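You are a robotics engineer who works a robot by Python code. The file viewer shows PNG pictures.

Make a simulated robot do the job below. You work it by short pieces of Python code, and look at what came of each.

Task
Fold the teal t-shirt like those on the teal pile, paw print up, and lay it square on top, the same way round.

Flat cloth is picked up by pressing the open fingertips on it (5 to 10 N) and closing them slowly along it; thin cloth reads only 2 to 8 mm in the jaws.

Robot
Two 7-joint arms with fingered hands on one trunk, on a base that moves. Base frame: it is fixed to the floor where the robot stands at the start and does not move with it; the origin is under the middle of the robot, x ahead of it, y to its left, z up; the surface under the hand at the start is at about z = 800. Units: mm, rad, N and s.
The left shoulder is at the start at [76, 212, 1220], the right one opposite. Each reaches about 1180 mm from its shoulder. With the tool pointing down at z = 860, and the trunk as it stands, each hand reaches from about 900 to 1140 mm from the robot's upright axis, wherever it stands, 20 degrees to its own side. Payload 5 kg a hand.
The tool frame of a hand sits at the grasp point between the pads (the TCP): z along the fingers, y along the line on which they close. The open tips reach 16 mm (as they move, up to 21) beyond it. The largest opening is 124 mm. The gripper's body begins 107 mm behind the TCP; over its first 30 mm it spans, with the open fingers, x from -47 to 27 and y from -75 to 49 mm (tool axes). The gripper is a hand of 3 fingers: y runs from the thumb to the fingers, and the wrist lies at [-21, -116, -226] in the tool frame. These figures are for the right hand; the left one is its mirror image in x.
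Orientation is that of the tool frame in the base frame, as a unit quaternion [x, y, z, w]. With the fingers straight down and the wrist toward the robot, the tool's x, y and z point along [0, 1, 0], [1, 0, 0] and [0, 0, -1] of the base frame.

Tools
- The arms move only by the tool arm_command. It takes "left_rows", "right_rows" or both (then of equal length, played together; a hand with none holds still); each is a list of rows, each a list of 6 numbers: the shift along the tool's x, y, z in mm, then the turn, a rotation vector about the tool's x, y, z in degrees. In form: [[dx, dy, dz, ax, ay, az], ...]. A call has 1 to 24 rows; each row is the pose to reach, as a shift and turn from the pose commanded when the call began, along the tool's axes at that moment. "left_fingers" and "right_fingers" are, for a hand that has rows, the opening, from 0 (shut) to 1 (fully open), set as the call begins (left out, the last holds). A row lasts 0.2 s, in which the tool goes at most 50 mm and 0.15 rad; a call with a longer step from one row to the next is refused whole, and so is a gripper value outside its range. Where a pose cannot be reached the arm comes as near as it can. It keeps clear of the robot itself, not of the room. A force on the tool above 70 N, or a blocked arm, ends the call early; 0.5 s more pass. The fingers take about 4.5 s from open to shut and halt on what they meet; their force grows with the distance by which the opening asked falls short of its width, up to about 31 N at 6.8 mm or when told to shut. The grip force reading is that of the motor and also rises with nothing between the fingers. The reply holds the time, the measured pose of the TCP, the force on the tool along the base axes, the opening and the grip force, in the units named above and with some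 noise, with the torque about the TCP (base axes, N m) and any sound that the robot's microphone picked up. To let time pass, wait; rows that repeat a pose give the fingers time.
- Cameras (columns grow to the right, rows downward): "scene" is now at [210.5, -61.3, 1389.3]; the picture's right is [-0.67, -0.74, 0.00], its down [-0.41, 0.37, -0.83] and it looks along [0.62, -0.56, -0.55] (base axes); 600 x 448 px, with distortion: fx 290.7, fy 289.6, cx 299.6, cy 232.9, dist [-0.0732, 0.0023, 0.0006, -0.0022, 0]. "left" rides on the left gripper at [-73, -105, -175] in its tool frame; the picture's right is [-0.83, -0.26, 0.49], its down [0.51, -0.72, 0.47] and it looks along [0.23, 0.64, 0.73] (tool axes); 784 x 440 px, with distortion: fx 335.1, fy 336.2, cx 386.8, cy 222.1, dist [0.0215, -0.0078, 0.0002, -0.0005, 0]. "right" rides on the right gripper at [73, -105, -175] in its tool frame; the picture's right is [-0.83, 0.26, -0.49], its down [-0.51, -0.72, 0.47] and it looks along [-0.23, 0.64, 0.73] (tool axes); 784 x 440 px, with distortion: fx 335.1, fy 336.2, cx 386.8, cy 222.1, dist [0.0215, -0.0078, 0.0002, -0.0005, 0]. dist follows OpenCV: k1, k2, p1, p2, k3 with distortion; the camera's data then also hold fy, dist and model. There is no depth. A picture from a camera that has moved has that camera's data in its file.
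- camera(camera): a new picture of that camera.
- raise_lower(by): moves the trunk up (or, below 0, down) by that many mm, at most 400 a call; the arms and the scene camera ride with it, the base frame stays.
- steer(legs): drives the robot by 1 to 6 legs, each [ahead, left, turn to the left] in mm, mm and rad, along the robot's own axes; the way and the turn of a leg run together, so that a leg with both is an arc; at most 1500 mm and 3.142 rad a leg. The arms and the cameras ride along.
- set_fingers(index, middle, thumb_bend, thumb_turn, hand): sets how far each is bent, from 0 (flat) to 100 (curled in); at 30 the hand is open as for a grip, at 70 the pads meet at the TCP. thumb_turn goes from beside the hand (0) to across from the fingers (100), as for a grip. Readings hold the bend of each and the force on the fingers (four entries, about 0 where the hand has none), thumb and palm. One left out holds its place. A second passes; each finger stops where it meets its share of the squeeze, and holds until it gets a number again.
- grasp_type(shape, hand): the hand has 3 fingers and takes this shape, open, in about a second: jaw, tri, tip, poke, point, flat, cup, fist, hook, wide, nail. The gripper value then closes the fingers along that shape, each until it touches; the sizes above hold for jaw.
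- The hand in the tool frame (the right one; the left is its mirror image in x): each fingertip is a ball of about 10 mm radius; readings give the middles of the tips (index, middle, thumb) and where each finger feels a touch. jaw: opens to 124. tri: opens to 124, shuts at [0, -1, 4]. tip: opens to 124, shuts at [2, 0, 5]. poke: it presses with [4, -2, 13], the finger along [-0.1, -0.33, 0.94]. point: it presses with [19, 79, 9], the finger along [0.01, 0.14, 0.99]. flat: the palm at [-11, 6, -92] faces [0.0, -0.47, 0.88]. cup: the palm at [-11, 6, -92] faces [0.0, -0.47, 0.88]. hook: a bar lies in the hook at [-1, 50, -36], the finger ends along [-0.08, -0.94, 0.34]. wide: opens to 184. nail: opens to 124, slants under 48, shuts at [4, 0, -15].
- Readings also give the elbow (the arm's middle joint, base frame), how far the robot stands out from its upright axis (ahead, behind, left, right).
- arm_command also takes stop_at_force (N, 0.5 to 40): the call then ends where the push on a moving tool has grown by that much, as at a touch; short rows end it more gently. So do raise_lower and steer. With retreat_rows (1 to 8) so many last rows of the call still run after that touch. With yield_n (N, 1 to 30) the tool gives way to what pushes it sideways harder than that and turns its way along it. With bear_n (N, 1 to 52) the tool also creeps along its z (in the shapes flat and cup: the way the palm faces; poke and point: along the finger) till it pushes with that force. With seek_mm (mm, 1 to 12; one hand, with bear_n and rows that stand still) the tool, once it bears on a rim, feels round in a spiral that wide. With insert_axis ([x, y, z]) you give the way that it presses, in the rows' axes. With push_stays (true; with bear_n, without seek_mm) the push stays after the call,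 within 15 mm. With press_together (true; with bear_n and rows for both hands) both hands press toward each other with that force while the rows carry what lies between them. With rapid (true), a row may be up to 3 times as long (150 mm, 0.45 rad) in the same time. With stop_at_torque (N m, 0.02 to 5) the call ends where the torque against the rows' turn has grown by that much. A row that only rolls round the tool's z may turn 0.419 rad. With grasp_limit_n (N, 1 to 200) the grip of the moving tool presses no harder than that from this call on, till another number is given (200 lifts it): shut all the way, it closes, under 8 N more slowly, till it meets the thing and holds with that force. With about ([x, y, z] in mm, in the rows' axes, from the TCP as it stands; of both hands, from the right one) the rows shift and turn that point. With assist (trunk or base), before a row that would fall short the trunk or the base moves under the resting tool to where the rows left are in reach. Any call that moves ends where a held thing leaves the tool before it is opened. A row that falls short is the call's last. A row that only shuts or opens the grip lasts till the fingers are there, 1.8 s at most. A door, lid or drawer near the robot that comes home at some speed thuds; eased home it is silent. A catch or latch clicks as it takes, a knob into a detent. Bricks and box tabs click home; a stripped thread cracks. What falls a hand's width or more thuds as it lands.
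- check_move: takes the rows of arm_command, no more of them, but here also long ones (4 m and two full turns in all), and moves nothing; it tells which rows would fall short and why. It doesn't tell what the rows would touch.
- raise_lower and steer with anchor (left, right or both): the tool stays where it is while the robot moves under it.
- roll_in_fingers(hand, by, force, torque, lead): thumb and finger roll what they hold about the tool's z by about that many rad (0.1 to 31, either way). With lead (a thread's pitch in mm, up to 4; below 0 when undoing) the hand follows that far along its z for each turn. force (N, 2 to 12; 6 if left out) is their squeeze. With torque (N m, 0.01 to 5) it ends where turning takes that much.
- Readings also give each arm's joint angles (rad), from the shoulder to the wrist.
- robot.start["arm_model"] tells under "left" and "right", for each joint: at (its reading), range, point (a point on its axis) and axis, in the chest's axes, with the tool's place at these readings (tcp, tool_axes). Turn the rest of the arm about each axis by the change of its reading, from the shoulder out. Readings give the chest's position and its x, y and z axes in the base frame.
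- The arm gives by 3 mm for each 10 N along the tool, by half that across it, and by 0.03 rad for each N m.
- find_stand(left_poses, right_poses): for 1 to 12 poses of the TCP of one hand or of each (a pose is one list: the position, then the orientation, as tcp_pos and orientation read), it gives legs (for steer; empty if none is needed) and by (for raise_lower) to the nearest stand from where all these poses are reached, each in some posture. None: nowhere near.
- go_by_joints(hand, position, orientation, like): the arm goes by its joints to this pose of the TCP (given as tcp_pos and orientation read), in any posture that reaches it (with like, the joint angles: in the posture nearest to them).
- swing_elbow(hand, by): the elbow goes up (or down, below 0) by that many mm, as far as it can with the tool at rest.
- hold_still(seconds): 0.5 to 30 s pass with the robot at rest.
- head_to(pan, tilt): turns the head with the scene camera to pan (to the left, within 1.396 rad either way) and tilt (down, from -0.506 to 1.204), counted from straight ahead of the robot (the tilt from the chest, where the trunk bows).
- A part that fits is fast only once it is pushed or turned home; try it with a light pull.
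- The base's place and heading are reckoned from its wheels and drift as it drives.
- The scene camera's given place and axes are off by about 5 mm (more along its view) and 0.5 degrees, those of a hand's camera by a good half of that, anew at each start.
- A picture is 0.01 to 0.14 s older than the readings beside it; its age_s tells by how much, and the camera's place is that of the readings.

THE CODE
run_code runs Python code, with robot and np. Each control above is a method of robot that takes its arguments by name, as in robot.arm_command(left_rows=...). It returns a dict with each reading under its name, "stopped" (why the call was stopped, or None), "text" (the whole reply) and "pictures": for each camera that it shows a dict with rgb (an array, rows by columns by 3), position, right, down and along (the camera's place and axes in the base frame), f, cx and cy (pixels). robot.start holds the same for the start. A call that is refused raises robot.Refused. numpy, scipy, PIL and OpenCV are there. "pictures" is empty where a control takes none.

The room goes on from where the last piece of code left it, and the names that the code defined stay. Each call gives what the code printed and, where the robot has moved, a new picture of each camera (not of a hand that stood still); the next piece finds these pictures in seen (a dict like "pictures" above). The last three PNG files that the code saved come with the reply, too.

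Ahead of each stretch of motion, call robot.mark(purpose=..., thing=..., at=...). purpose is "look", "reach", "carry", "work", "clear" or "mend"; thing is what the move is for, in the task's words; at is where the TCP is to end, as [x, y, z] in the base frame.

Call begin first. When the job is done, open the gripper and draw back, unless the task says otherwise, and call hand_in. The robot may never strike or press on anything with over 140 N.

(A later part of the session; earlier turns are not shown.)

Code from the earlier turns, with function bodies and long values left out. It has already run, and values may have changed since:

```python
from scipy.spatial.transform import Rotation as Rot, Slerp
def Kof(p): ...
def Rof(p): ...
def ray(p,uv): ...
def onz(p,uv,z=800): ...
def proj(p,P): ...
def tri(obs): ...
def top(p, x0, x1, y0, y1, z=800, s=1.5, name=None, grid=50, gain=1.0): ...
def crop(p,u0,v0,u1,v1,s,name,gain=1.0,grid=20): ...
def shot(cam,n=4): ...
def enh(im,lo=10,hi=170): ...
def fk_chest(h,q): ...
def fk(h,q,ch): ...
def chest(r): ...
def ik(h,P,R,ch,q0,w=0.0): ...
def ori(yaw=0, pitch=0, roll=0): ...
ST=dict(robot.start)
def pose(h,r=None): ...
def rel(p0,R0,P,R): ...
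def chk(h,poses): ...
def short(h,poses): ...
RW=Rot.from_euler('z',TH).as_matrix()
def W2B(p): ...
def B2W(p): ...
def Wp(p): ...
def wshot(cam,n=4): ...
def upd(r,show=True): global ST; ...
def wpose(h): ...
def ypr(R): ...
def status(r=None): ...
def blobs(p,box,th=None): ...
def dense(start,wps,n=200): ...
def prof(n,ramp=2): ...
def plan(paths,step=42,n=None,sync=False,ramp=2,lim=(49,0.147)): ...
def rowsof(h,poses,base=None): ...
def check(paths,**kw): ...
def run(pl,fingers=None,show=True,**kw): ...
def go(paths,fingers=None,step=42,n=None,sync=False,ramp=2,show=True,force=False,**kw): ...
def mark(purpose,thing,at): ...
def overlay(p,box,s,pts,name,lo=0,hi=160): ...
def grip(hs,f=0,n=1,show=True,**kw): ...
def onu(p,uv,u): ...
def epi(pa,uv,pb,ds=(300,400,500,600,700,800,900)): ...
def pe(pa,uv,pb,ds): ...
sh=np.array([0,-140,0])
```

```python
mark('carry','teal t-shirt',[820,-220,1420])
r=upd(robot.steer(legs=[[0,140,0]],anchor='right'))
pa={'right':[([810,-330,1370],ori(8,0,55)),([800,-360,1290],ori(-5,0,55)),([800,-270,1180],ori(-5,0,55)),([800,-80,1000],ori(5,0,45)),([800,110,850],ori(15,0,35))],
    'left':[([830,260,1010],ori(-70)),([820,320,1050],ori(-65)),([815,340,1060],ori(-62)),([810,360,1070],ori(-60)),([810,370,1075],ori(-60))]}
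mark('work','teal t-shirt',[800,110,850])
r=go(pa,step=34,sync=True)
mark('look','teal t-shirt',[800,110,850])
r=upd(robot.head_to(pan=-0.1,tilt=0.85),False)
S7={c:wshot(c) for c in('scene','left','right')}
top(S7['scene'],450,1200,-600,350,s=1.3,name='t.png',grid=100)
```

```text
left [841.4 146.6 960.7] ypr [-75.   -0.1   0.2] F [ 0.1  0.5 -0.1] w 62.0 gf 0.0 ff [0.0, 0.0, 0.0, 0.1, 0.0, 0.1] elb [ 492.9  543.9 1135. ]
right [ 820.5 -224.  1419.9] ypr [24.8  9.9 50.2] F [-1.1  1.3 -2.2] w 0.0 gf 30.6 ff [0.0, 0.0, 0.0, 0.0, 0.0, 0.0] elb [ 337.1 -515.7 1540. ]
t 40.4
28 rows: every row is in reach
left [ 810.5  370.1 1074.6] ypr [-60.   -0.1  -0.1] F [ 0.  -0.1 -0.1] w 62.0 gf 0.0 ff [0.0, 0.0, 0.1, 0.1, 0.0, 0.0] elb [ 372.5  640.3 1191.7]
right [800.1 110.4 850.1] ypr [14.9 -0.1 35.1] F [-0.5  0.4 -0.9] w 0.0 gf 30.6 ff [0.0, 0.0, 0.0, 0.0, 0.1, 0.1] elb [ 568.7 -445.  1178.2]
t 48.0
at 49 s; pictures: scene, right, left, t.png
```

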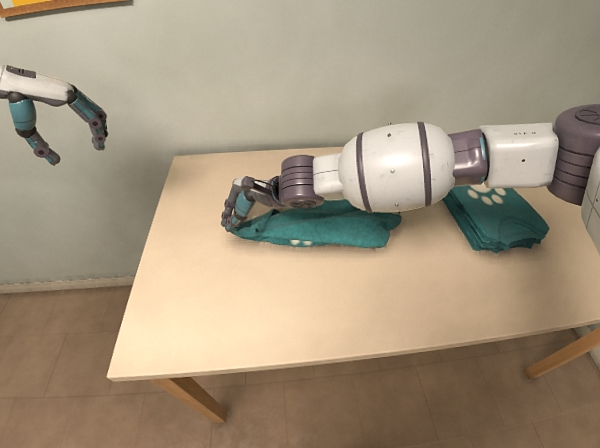

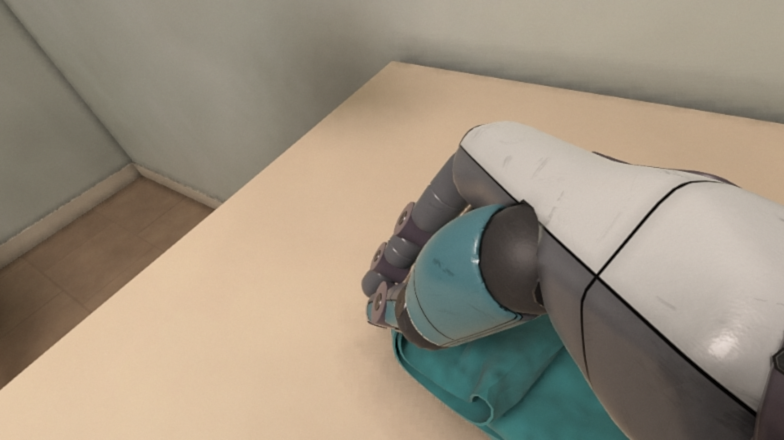

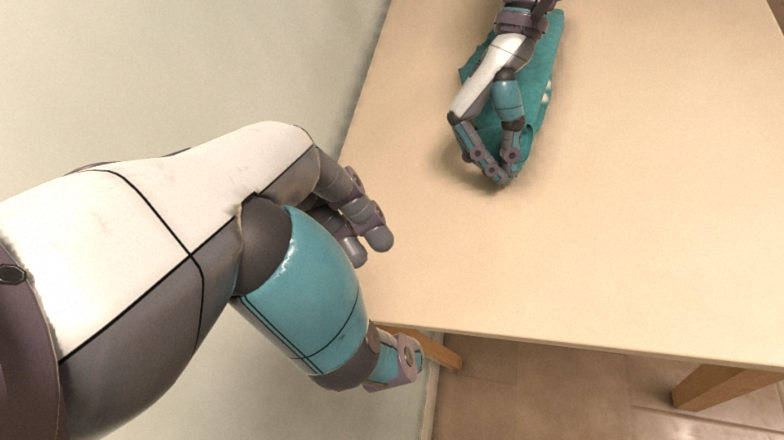

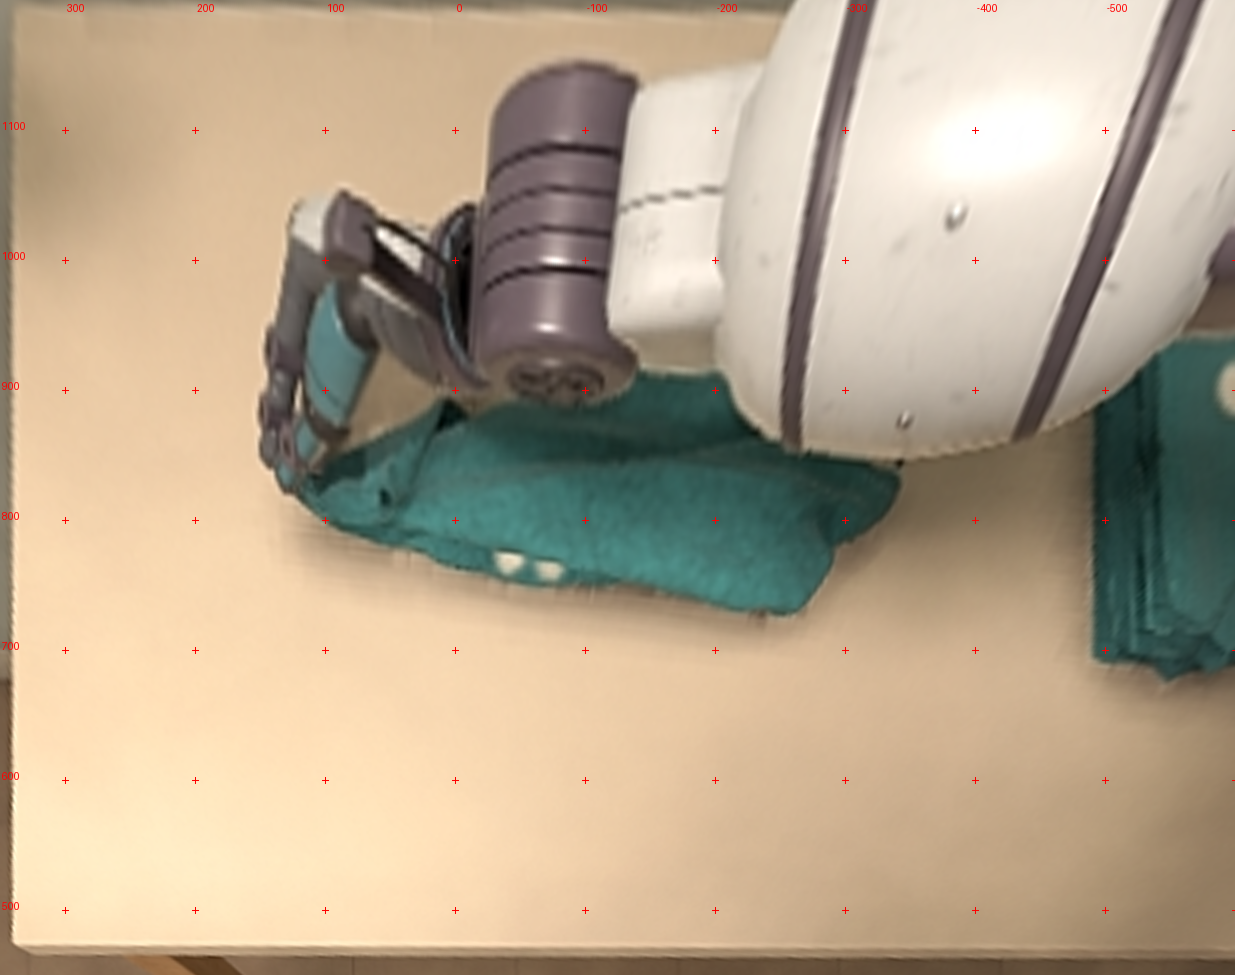

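```python
mark('clear','teal t-shirt',[740,-430,1080])
r=grip(['right'],0.35,show=False)
r=go({'right':[([795,95,930],ori(18,0,30)),([770,-100,1040],ori(30,0,20)),([740,-430,1080],ori(50,0,10))]},fingers={'right':0.5},step=42)
S8={c:wshot(c) for c in('scene','left','right')}
enh(top(S8['scene'],650,1050,-420,220,z=820,s=2,grid=50),0,170).save('t.png')
print(ST['right_joint angles'])
```

```text
18 rows: every row is in reach
left [ 810.5  370.1 1074.7] ypr [-60.   -0.1  -0.1] F [ 0.1  0.  -0.4] w 62.0 gf 0.1 ff [0.1, 0.1, 0.0, 0.0, 0.0, 0.0] elb [ 372.5  640.4 1191. ]
right [ 739.7 -430.4 1080.1] ypr [50.   0.1 10. ] F [-0.1  0.5  0.2] w 62.0 gf 0.1 ff [0.0, 0.0, 0.1, 0.0, 0.1, 0.0] elb [ 282.6 -668.6 1271. ]
t 54.6
[-0.602, 1.799, 1.178, 1.696, 2.169, -1.155, -0.572]
at 55 s; pictures: scene, right, t.png
```

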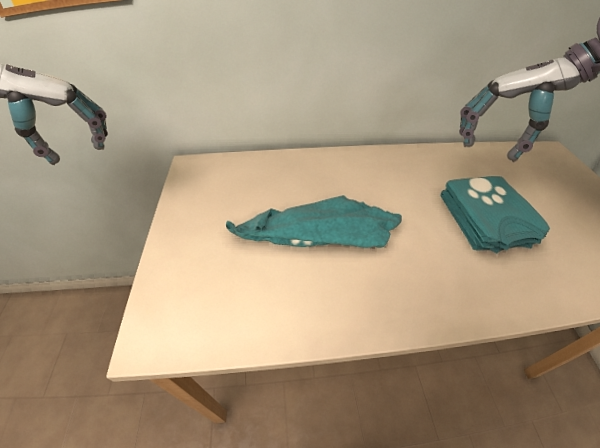

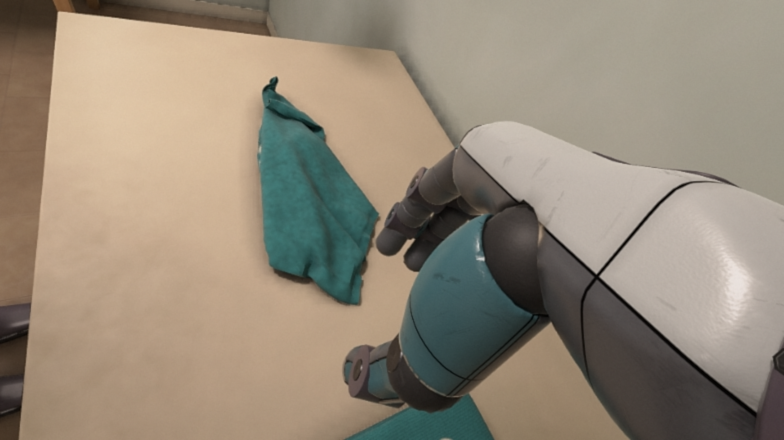

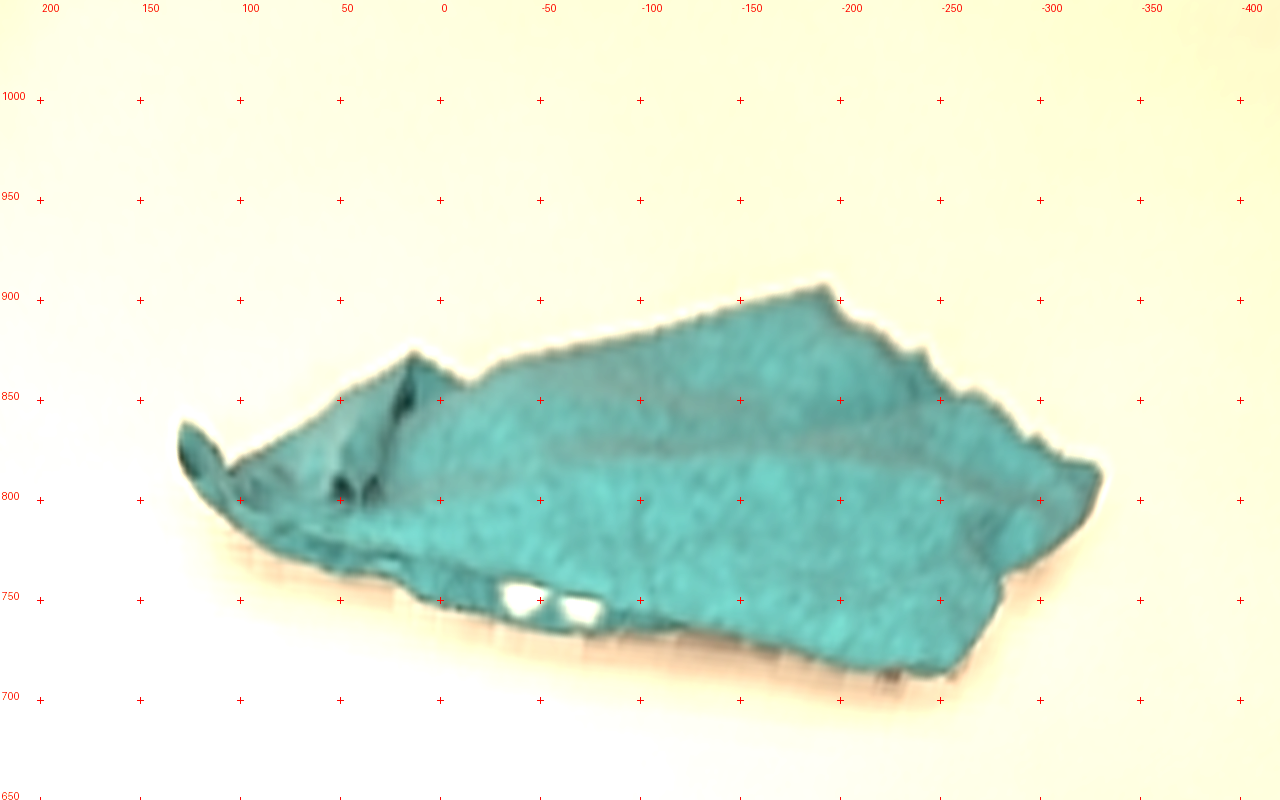

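```python
S8={c:wshot(c,8) for c in('scene','left','right')}
enh(crop(S8['right'],235,60,405,320,5,None),10,140).save('r.png')
enh(crop(S8['left'],430,0,590,190,6,None),10,170).save('l.png')
enh(crop(S8['scene'],215,180,415,260,7,None),10,170).save('s.png')
```

```text
at 55 s; pictures: r.png, l.png, s.png
```

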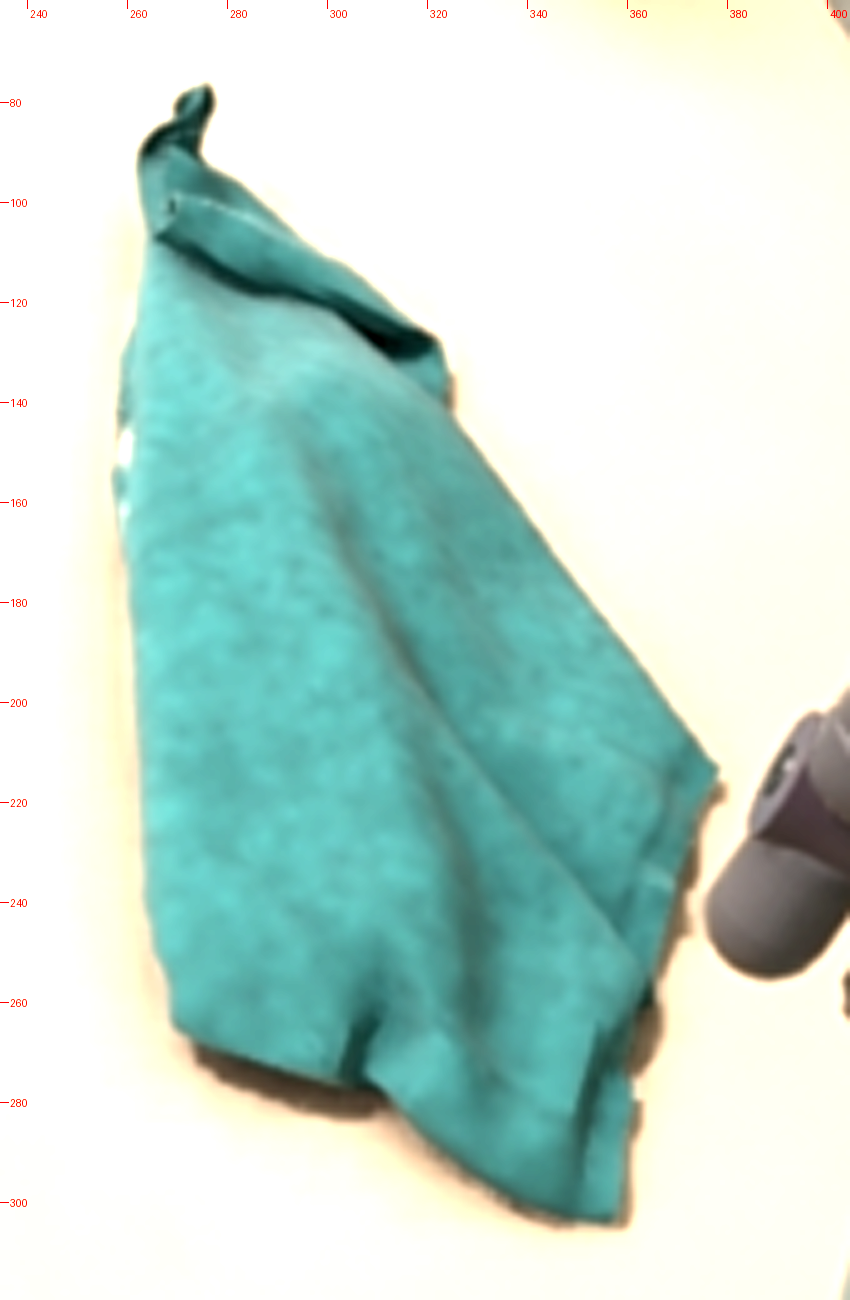

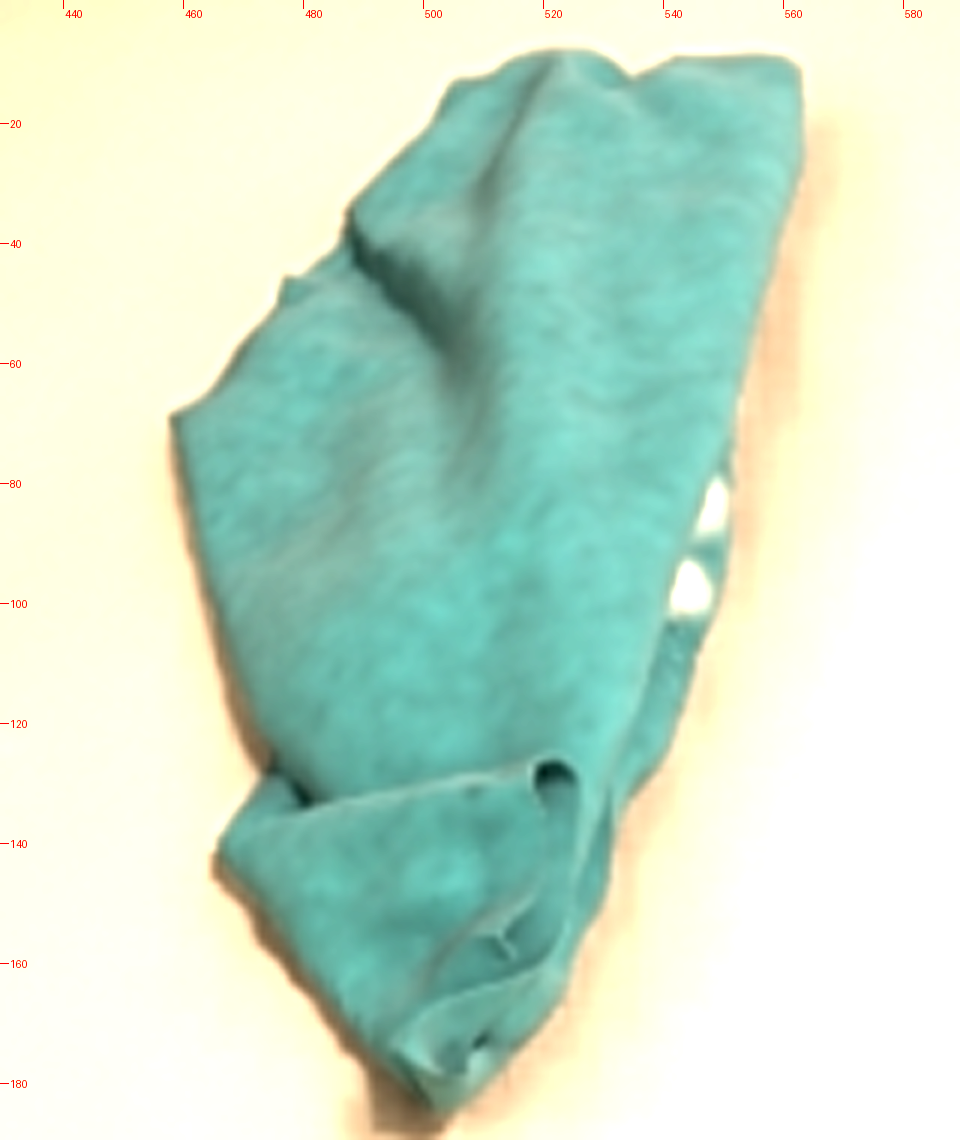

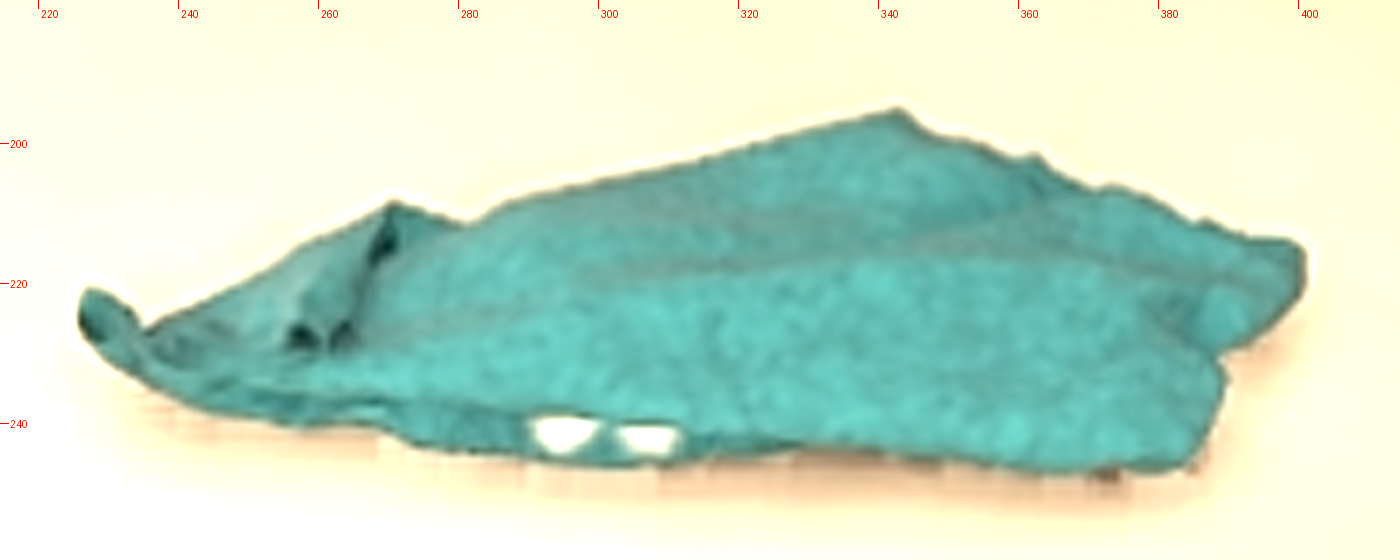

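```python
def chW():
    cp,cR=chest(ST); return B2W(cp),RW.T@cR
def jpath(h,q0,q1,n=11):
    ch=chW(); return [fk(h,q0+(q1-q0)*t,ch) for t in np.linspace(0,1,n)]
q0=np.array(ST['right_joint angles'])
Pt=np.array([760,-350,940.]); Rt=ori(-20)
np.set_printoptions(precision=2)
for seed in ([2.0,1.2,-1.6,1.7,1.5,-1.3,0],[1.8,0.8,-1.2,1.7,1.5,-1.3,0.5],[2.3,1.3,-1.9,1.7,1.5,-1.3,0.5],[1.3,0.8,-1.0,1.7,1.5,-1.3,0.5]):
    q,e=ik('right',Pt,Rt,chW(),np.array(seed),w=1.0)
    J=jpath('right',q0,q)
    print(q,round(e,1),'elbow',J[-1][2][3].round())
    print(np.array([j[0] for j in J[1:-1:2]]).round().tolist())
np.set_printoptions(precision=1)
```

```text
[ 1.89  1.24 -1.49  2.13  0.85 -1.34  1.33] 0.0 elbow [ 339. -651. 1189.]
[[712.0, -478.0, 1062.0], [665.0, -533.0, 1010.0], [655.0, -521.0, 949.0], [686.0, -458.0, 912.0], [736.0, -381.0, 919.0]]
[ 1.65  1.22 -1.21  2.13  0.82 -1.4   1.27] 0.0 elbow [ 335. -648. 1152.]
[[712.0, -477.0, 1062.0], [664.0, -535.0, 1012.0], [651.0, -530.0, 953.0], [680.0, -472.0, 915.0], [733.0, -390.0, 920.0]]
[ 2.19  1.23 -1.84  2.13  0.88 -1.26  1.4 ] 0.0 elbow [ 344. -649. 1234.]
[[712.0, -479.0, 1062.0], [665.0, -532.0, 1005.0], [660.0, -507.0, 940.0], [695.0, -433.0, 905.0], [740.0, -365.0, 918.0]]
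[ 1.35  1.15 -0.85  2.13  0.76 -1.5   1.17] 0.0 elbow [ 332. -636. 1093.]
[[710.0, -479.0, 1062.0], [660.0, -540.0, 1012.0], [643.0, -541.0, 954.0], [671.0, -489.0, 914.0], [729.0, -401.0, 918.0]]
at 55 s; pictures: none, as the robot has not moved
```

```python
Pt=np.array([770,-350,940.]); Rt=ori(-20)
q,e=ik('right',Pt,Rt,chW(),np.array([1.7,1.2,-1.3,2.0,0.85,-1.4,1.3]),w=1.0)
mark('reach','teal t-shirt hem corner',Pt)
r=upd(robot.go_by_joints(hand='right',position=[float(x) for x in W2B(Pt)],orientation=[float(x) for x in Rot.from_matrix(RW@Rt).as_quat()],like=[float(x) for x in q]))
print(ST['right_joint angles'])
S9={c:wshot(c,6) for c in('scene','right')}
enh(crop(S9['right'],130,150,420,440,4,None),10,140).save('r.png')
```

```text
left [ 810.3  370.3 1074.7] ypr [-60.   -0.1  -0.1] F [ 0.2  0.1 -0.6] w 62.0 gf 0.1 ff [0.0, 0.1, 0.1, 0.0, 0.0, 0.1] elb [ 372.3  641.5 1190.9]
right [ 770.6 -349.4  939.8] ypr [-19.4  -0.2  -0.1] F [0.2 0.5 0. ] w 62.0 gf 0.1 ff [0.0, 0.1, 0.0, 0.0, 0.0, 0.0] elb [ 380.5 -596.3 1390. ]
t 63.2
[-0.319, 2.168, 0.494, 2.105, 0.96, -0.927, 1.648]
at 63 s; pictures: scene, right, r.png
```

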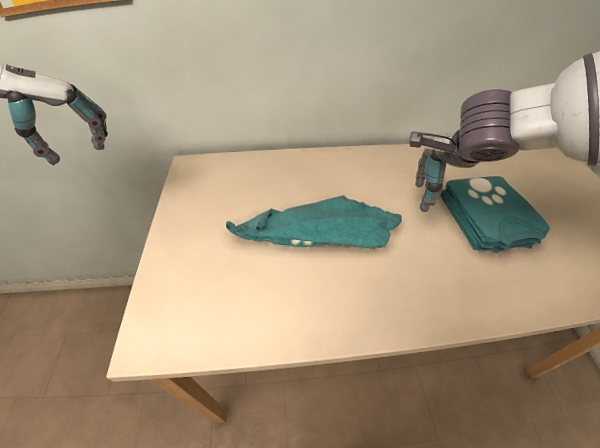

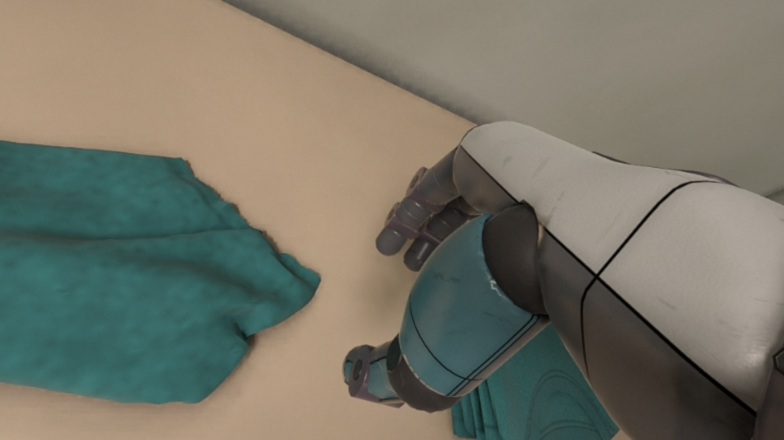

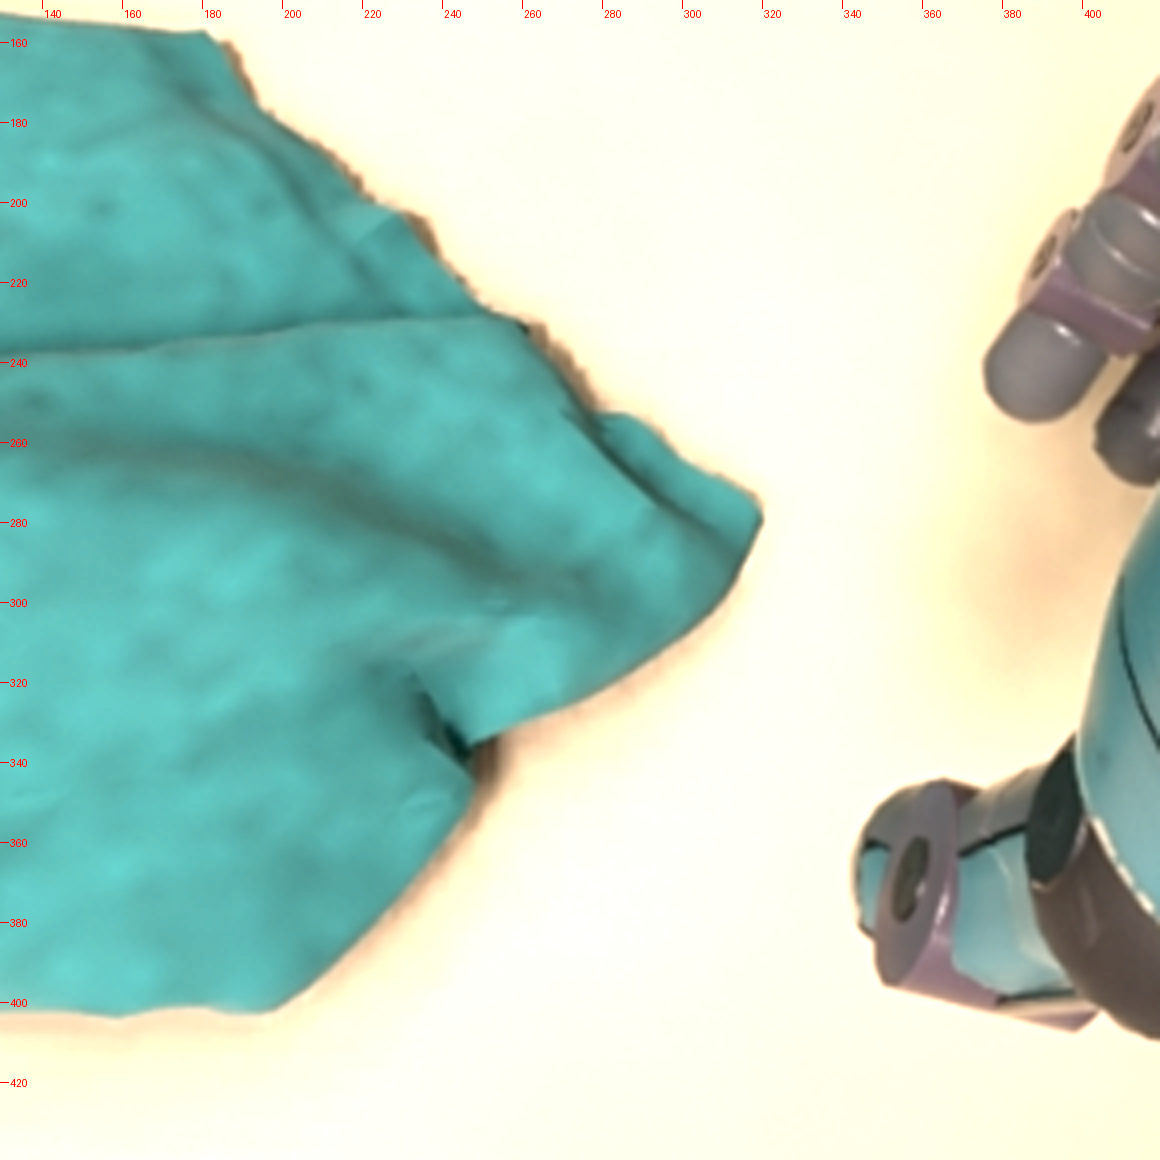

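```python
print(tri([(S9['right'],(320,278)),(S8['right'],(359,303.5)),(S8['scene'],(400,215))]))
print(onz(S9['right'],(320,278),803),onz(S8['right'],(359,303.5),803),onz(S8['scene'],(400,215),803))
print(tri([(S9['right'],(181,157.5)),(S8['right'],(378,213)),(S8['scene'],(343,195.5))]))
print(tri([(S9['right'],(245,337)),(S8['right'],(305,276))]))
enh(top(S9['right'],700,940,-400,-160,z=805,s=4,grid=20),10,140).save('t.png')
```

```text
(array([ 838.5, -350. ,  790.2]), [3.6596242309206133, 0.5984614016607556, 3.767800607636531])
[ 830.3 -348.3  803. ] [ 833.5 -354.   803. ] [ 828.8 -339.4  803. ]
(array([ 932.9, -199.2,  797.1]), [1.7676966218918548, 0.9382939019532203, 2.2481155891265625])
(array([ 769.7, -288.7,  796. ]), [1.0319822782289674, 1.031982278228836])
at 63 s; pictures: t.png
```

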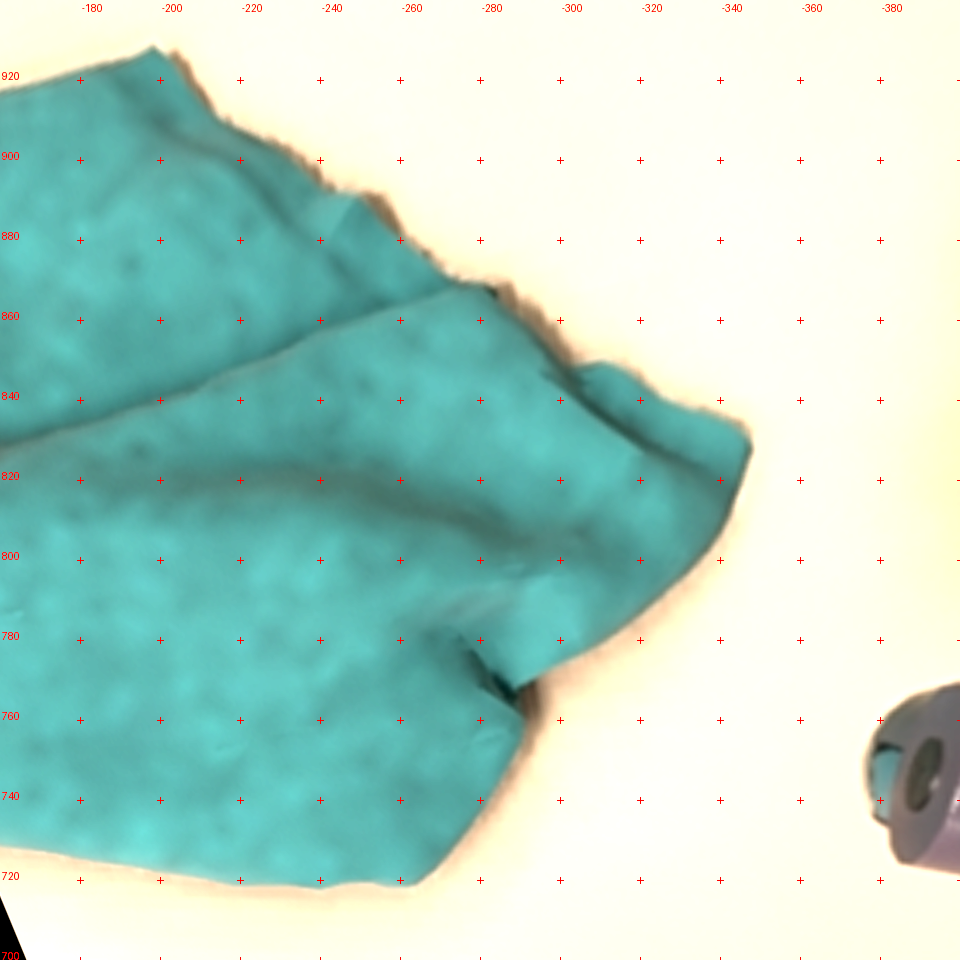

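```python
Rg=ori(-35); G=np.array([823,-338,810.])
mark('reach','teal t-shirt hem corner',G)
r=go({'right':[([815,-340,870],ori(-32)),([823,-338,832],Rg)]},fingers={'right':0.3},step=35)
def touch(hs,depth=40,f=4,stepz=4):
    n=int(depth/stepz); args={}
    for h in hs:
        p,R=wpose(h); args[h+'_rows']=[rel(p,R,p-[0,0,stepz*(i+1)],R) for i in range(n)]
    return upd(robot.arm_command(**args,stop_at_force=f))
r=touch(['right'],40,4,3)
print(ST['right_fingertips'])
```

```text
6 rows: every row is in reach
left [ 810.3  370.3 1074.7] ypr [-60.   -0.1  -0.1] F [ 0.2  0.1 -0.7] w 62.0 gf 0.0 ff [0.0, 0.0, 0.1, 0.1, 0.1, 0.1] elb [ 372.3  641.5 1190.9]
right [ 822.6 -338.1  833. ] ypr [-35.4  -0.1   0.2] F [0.2 0.4 0.2] w 38.4 gf 0.2 ff [0.0, 0.0, 0.0, 0.0, 0.1, 0.0] elb [ 482.1 -535.7 1342.9]
t 65.5
STOPPED: stopped in row 6 (right hand): the force on the tool changed by as much as was asked; the commanded pose now lies on the row's line, as far along as the tool got
left [ 810.3  370.2 1074.6] ypr [-60.   -0.1  -0.1] F [-0.3  0.3 -0.7] w 62.0 gf 0.0 ff [0.0, 0.0, 0.0, 0.0, 0.1, 0.1] elb [ 372.5  640.3 1191. ]
right [ 823.  -337.6  821.3] ypr [-35.4  -0.1   0.2] F [0.1 0.  1.1] w 36.3 gf 0.1 ff [0.0, 0.0, 0.0, 0.1, 0.0, 0.0] elb [ 486.9 -533.2 1335.9]
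t 67.2
[[8.0, 27.4, 5.5], [-15.0, 28.2, 4.8], [-0.2, -29.5, 4.5]]
at 67 s; pictures: scene, right
```

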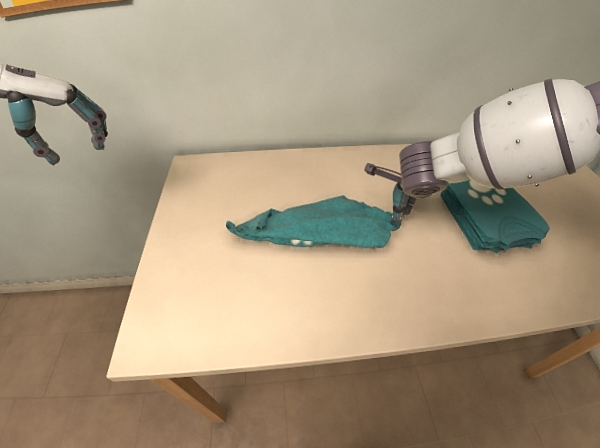

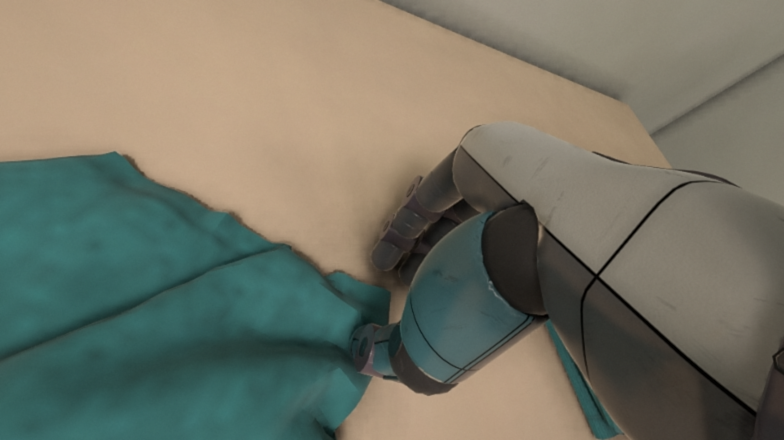

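```python
def press(hs,f=6,n=5):
    return upd(robot.arm_command(**{h+'_rows':[[0,0,0,0,0,0]]*n for h in hs},bear_n=f))
r=press(['right'],6,5)
r=grip(['right'],0,n=4,bear_n=6)
print(ST['right_fingertips'])
p=wshot('right'); enh(crop(p,260,200,460,440,4,None),0,130).save('r.png')
```

```text
left [ 809.4  370.  1075.1] ypr [-60.   -0.   -0.1] F [-0.4 -0.1 -0.7] w 62.0 gf 0.0 ff [0.0, 0.2, 0.0, 0.0, 0.1, 0.0] elb [ 372.5  640.3 1191. ]
right [ 823.1 -338.2  821.2] ypr [-35.6   0.2   0.3] F [-1.1 -1.3  7.7] w 34.7 gf 0.0 ff [5.5, 0.0, 0.0, 0.1, 0.0, 0.1] elb [ 486.8 -533.1 1335. ]
t 68.9
left [ 809.7  370.3 1075. ] ypr [-60.   -0.   -0.1] F [-0.2 -0.  -0.7] w 62.0 gf 0.0 ff [0.0, 0.0, 0.1, 0.0, 0.1, 0.0] elb [ 372.5  640.3 1191. ]
right [ 822.9 -337.3  820.5] ypr [-35.4  -0.    0.3] F [-0.2  1.6  7. ] w 0.0 gf 30.9 ff [0.0, 0.0, 0.1, 0.0, 0.0, 0.0] elb [ 487.  -533.2 1336.1]
t 71.7
[[8.5, 3.0, 4.8], [-15.5, 2.9, 2.6], [-4.3, -2.8, 1.5]]
at 72 s; pictures: scene, right, r.png
```

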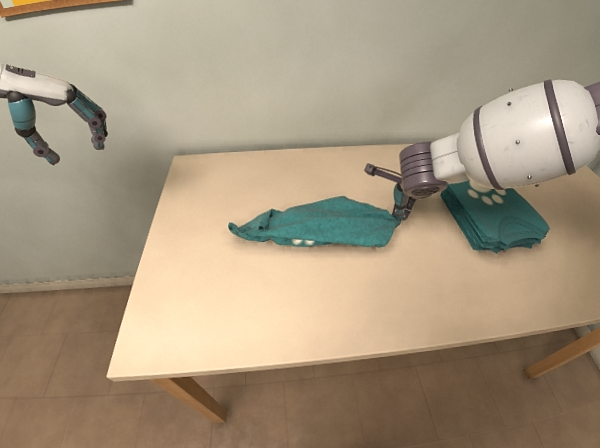

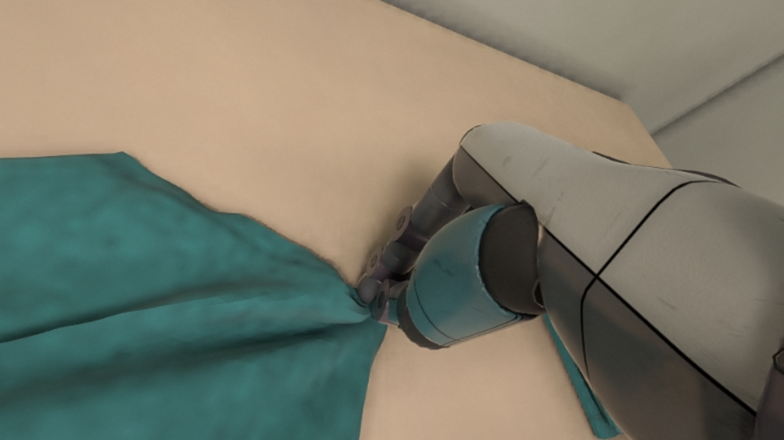

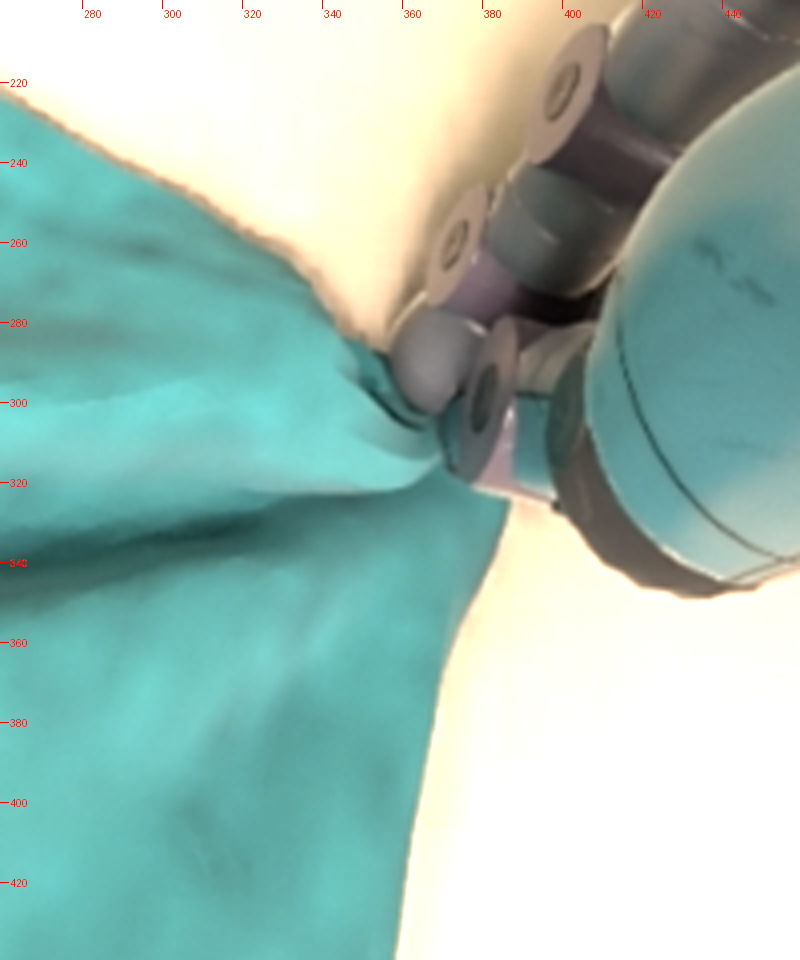

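```python
mark('work','teal t-shirt',[720,-290,1010])
r=go({'right':[([818,-335,860],ori(-33)),([720,-290,1010],ori(0,5))]},step=30)
S10={c:wshot(c,4) for c in('scene','left','right')}
enh(crop(S10['scene'],215,120,455,280,6,None),10,170).save('s.png')
enh(crop(S10['left'],400,0,620,200,5,None),10,170).save('l.png')
```

```text
10 rows: every row is in reach
left [ 810.1  370.2 1074.7] ypr [-60.   -0.1  -0.1] F [ 0.2  0.1 -0.3] w 62.0 gf 0.1 ff [0.1, 0.0, 0.0, 0.0, 0.0, 0.1] elb [ 372.4  641.3 1191. ]
right [ 719.4 -290.4 1007.5] ypr [ 0.1  5.1 -0.2] F [ 0.3 -0.1  0.1] w 0.0 gf 3.5 ff [0.0, 0.0, 0.1, 0.0, 0.0, 0.0] elb [ 322.1 -619.6 1401.9]
t 74.2
at 74 s; pictures: scene, right, s.png, l.png
```

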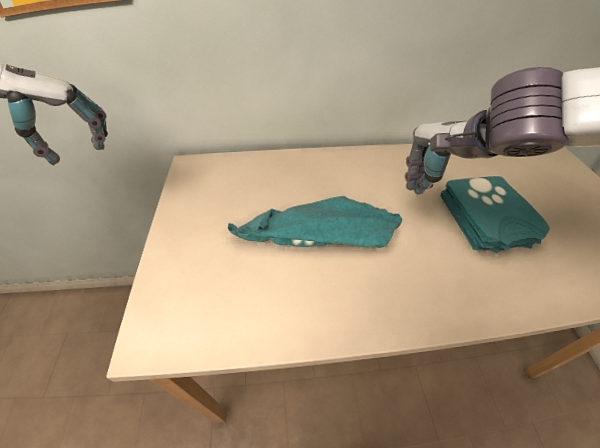

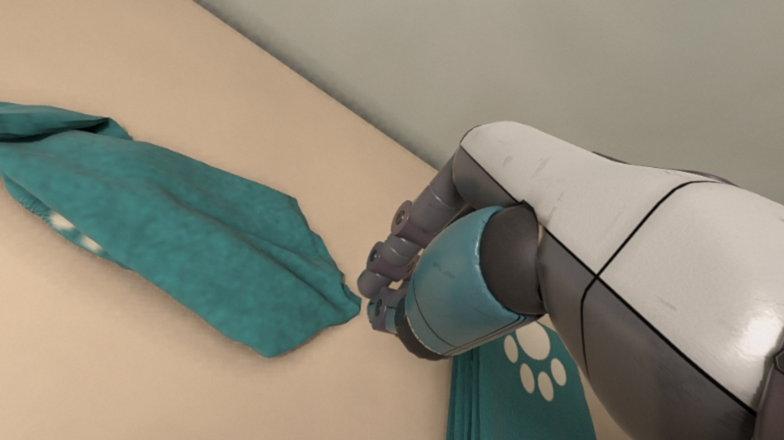

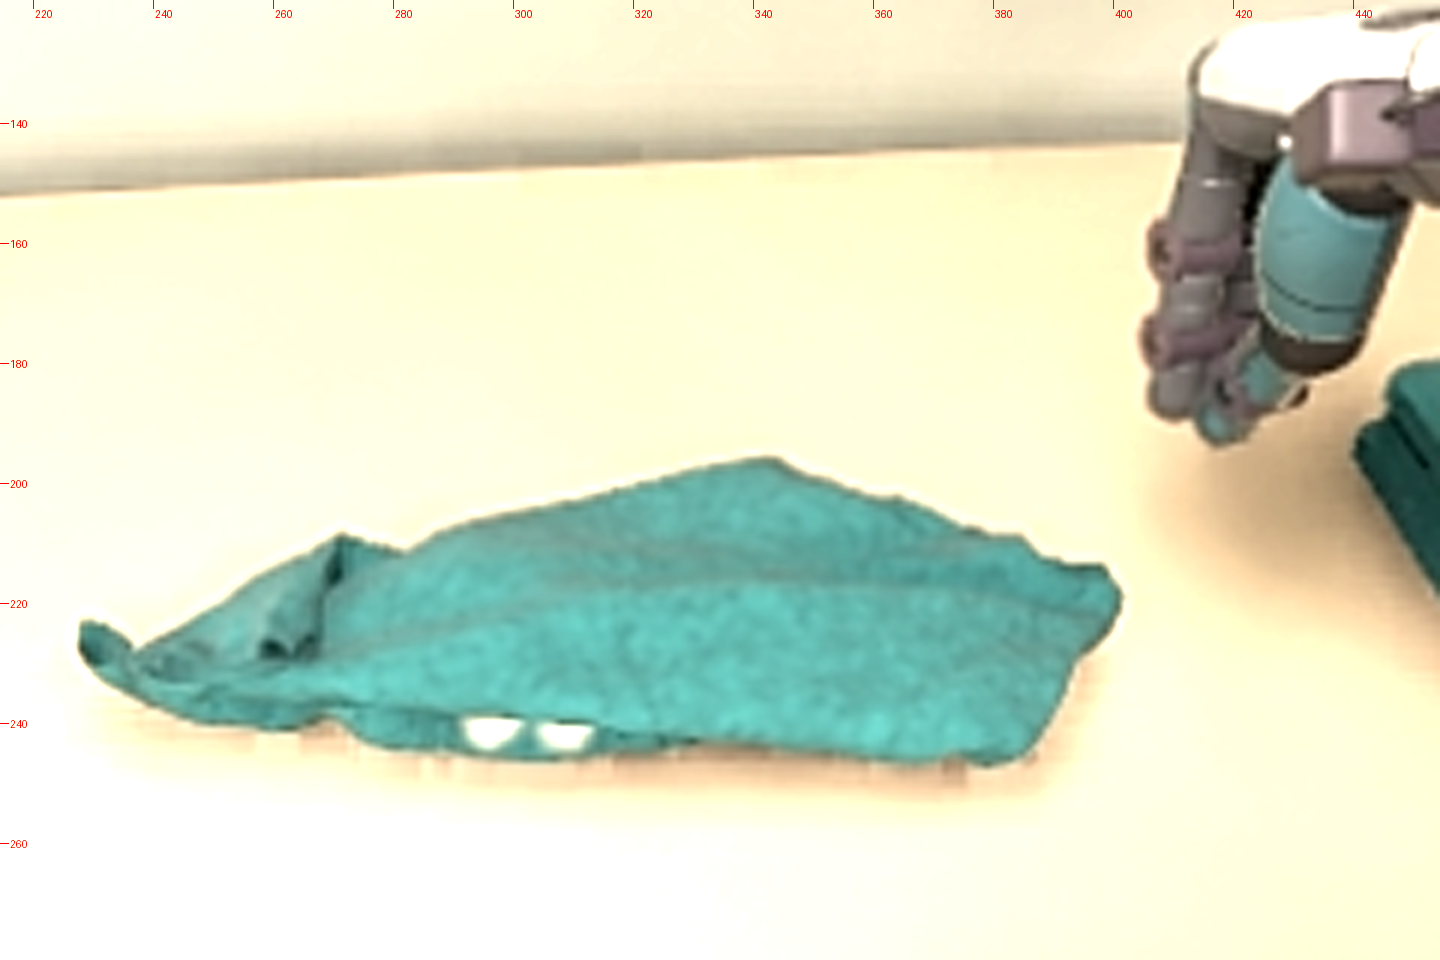

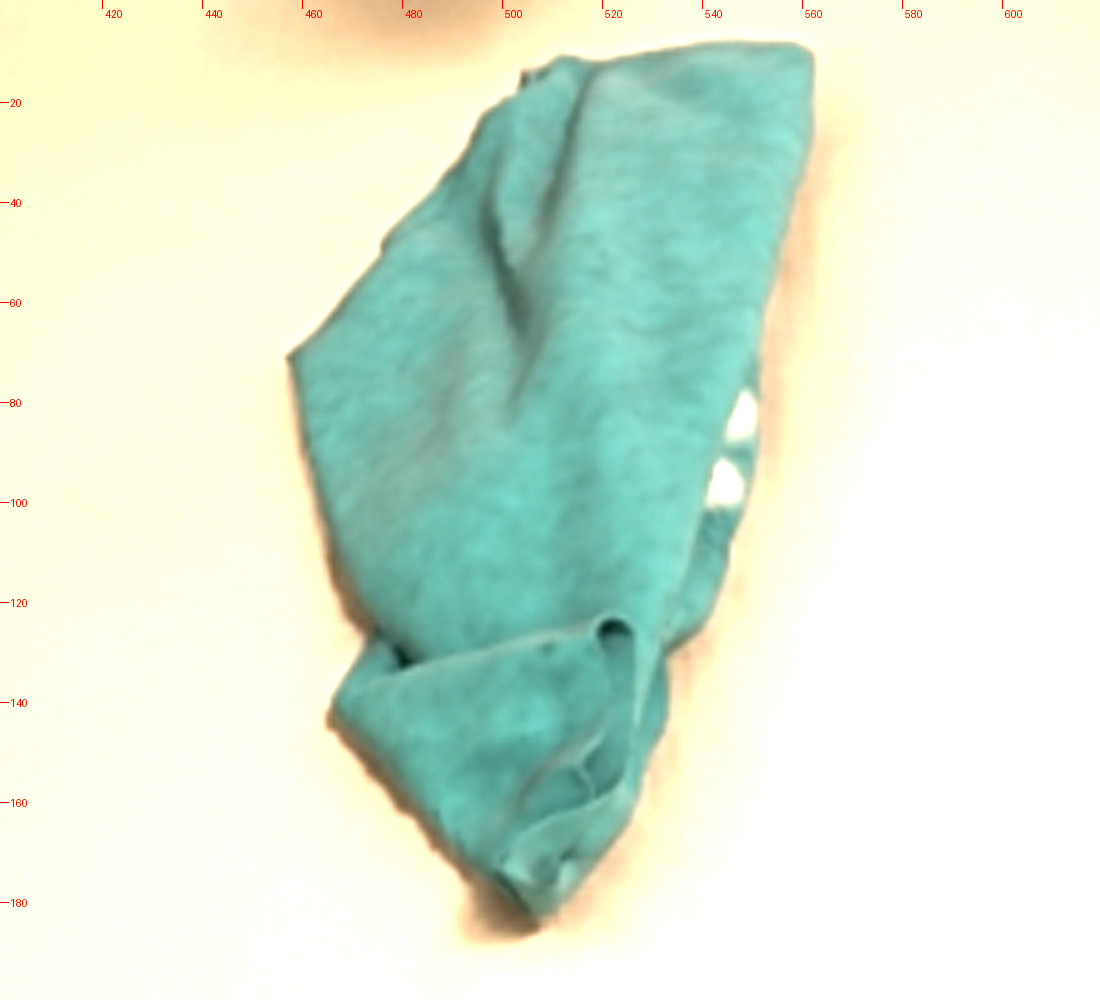

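```python
print(ST['right_fingertips'],ST['right_bend'])
enh(top(S10['right'],700,940,-400,-160,z=803,s=4,grid=20),10,140).save('t.png')
enh(crop(S10['right'],220,180,400,370,6,None),10,120).save('r.png')
```

```text
[[10.7, 7.2, 4.7], [-15.6, 6.4, 4.7], [-2.0, -6.0, 2.0]] [70.0, 71.0, 71.0, 100.0]
at 74 s; pictures: t.png, r.png
```

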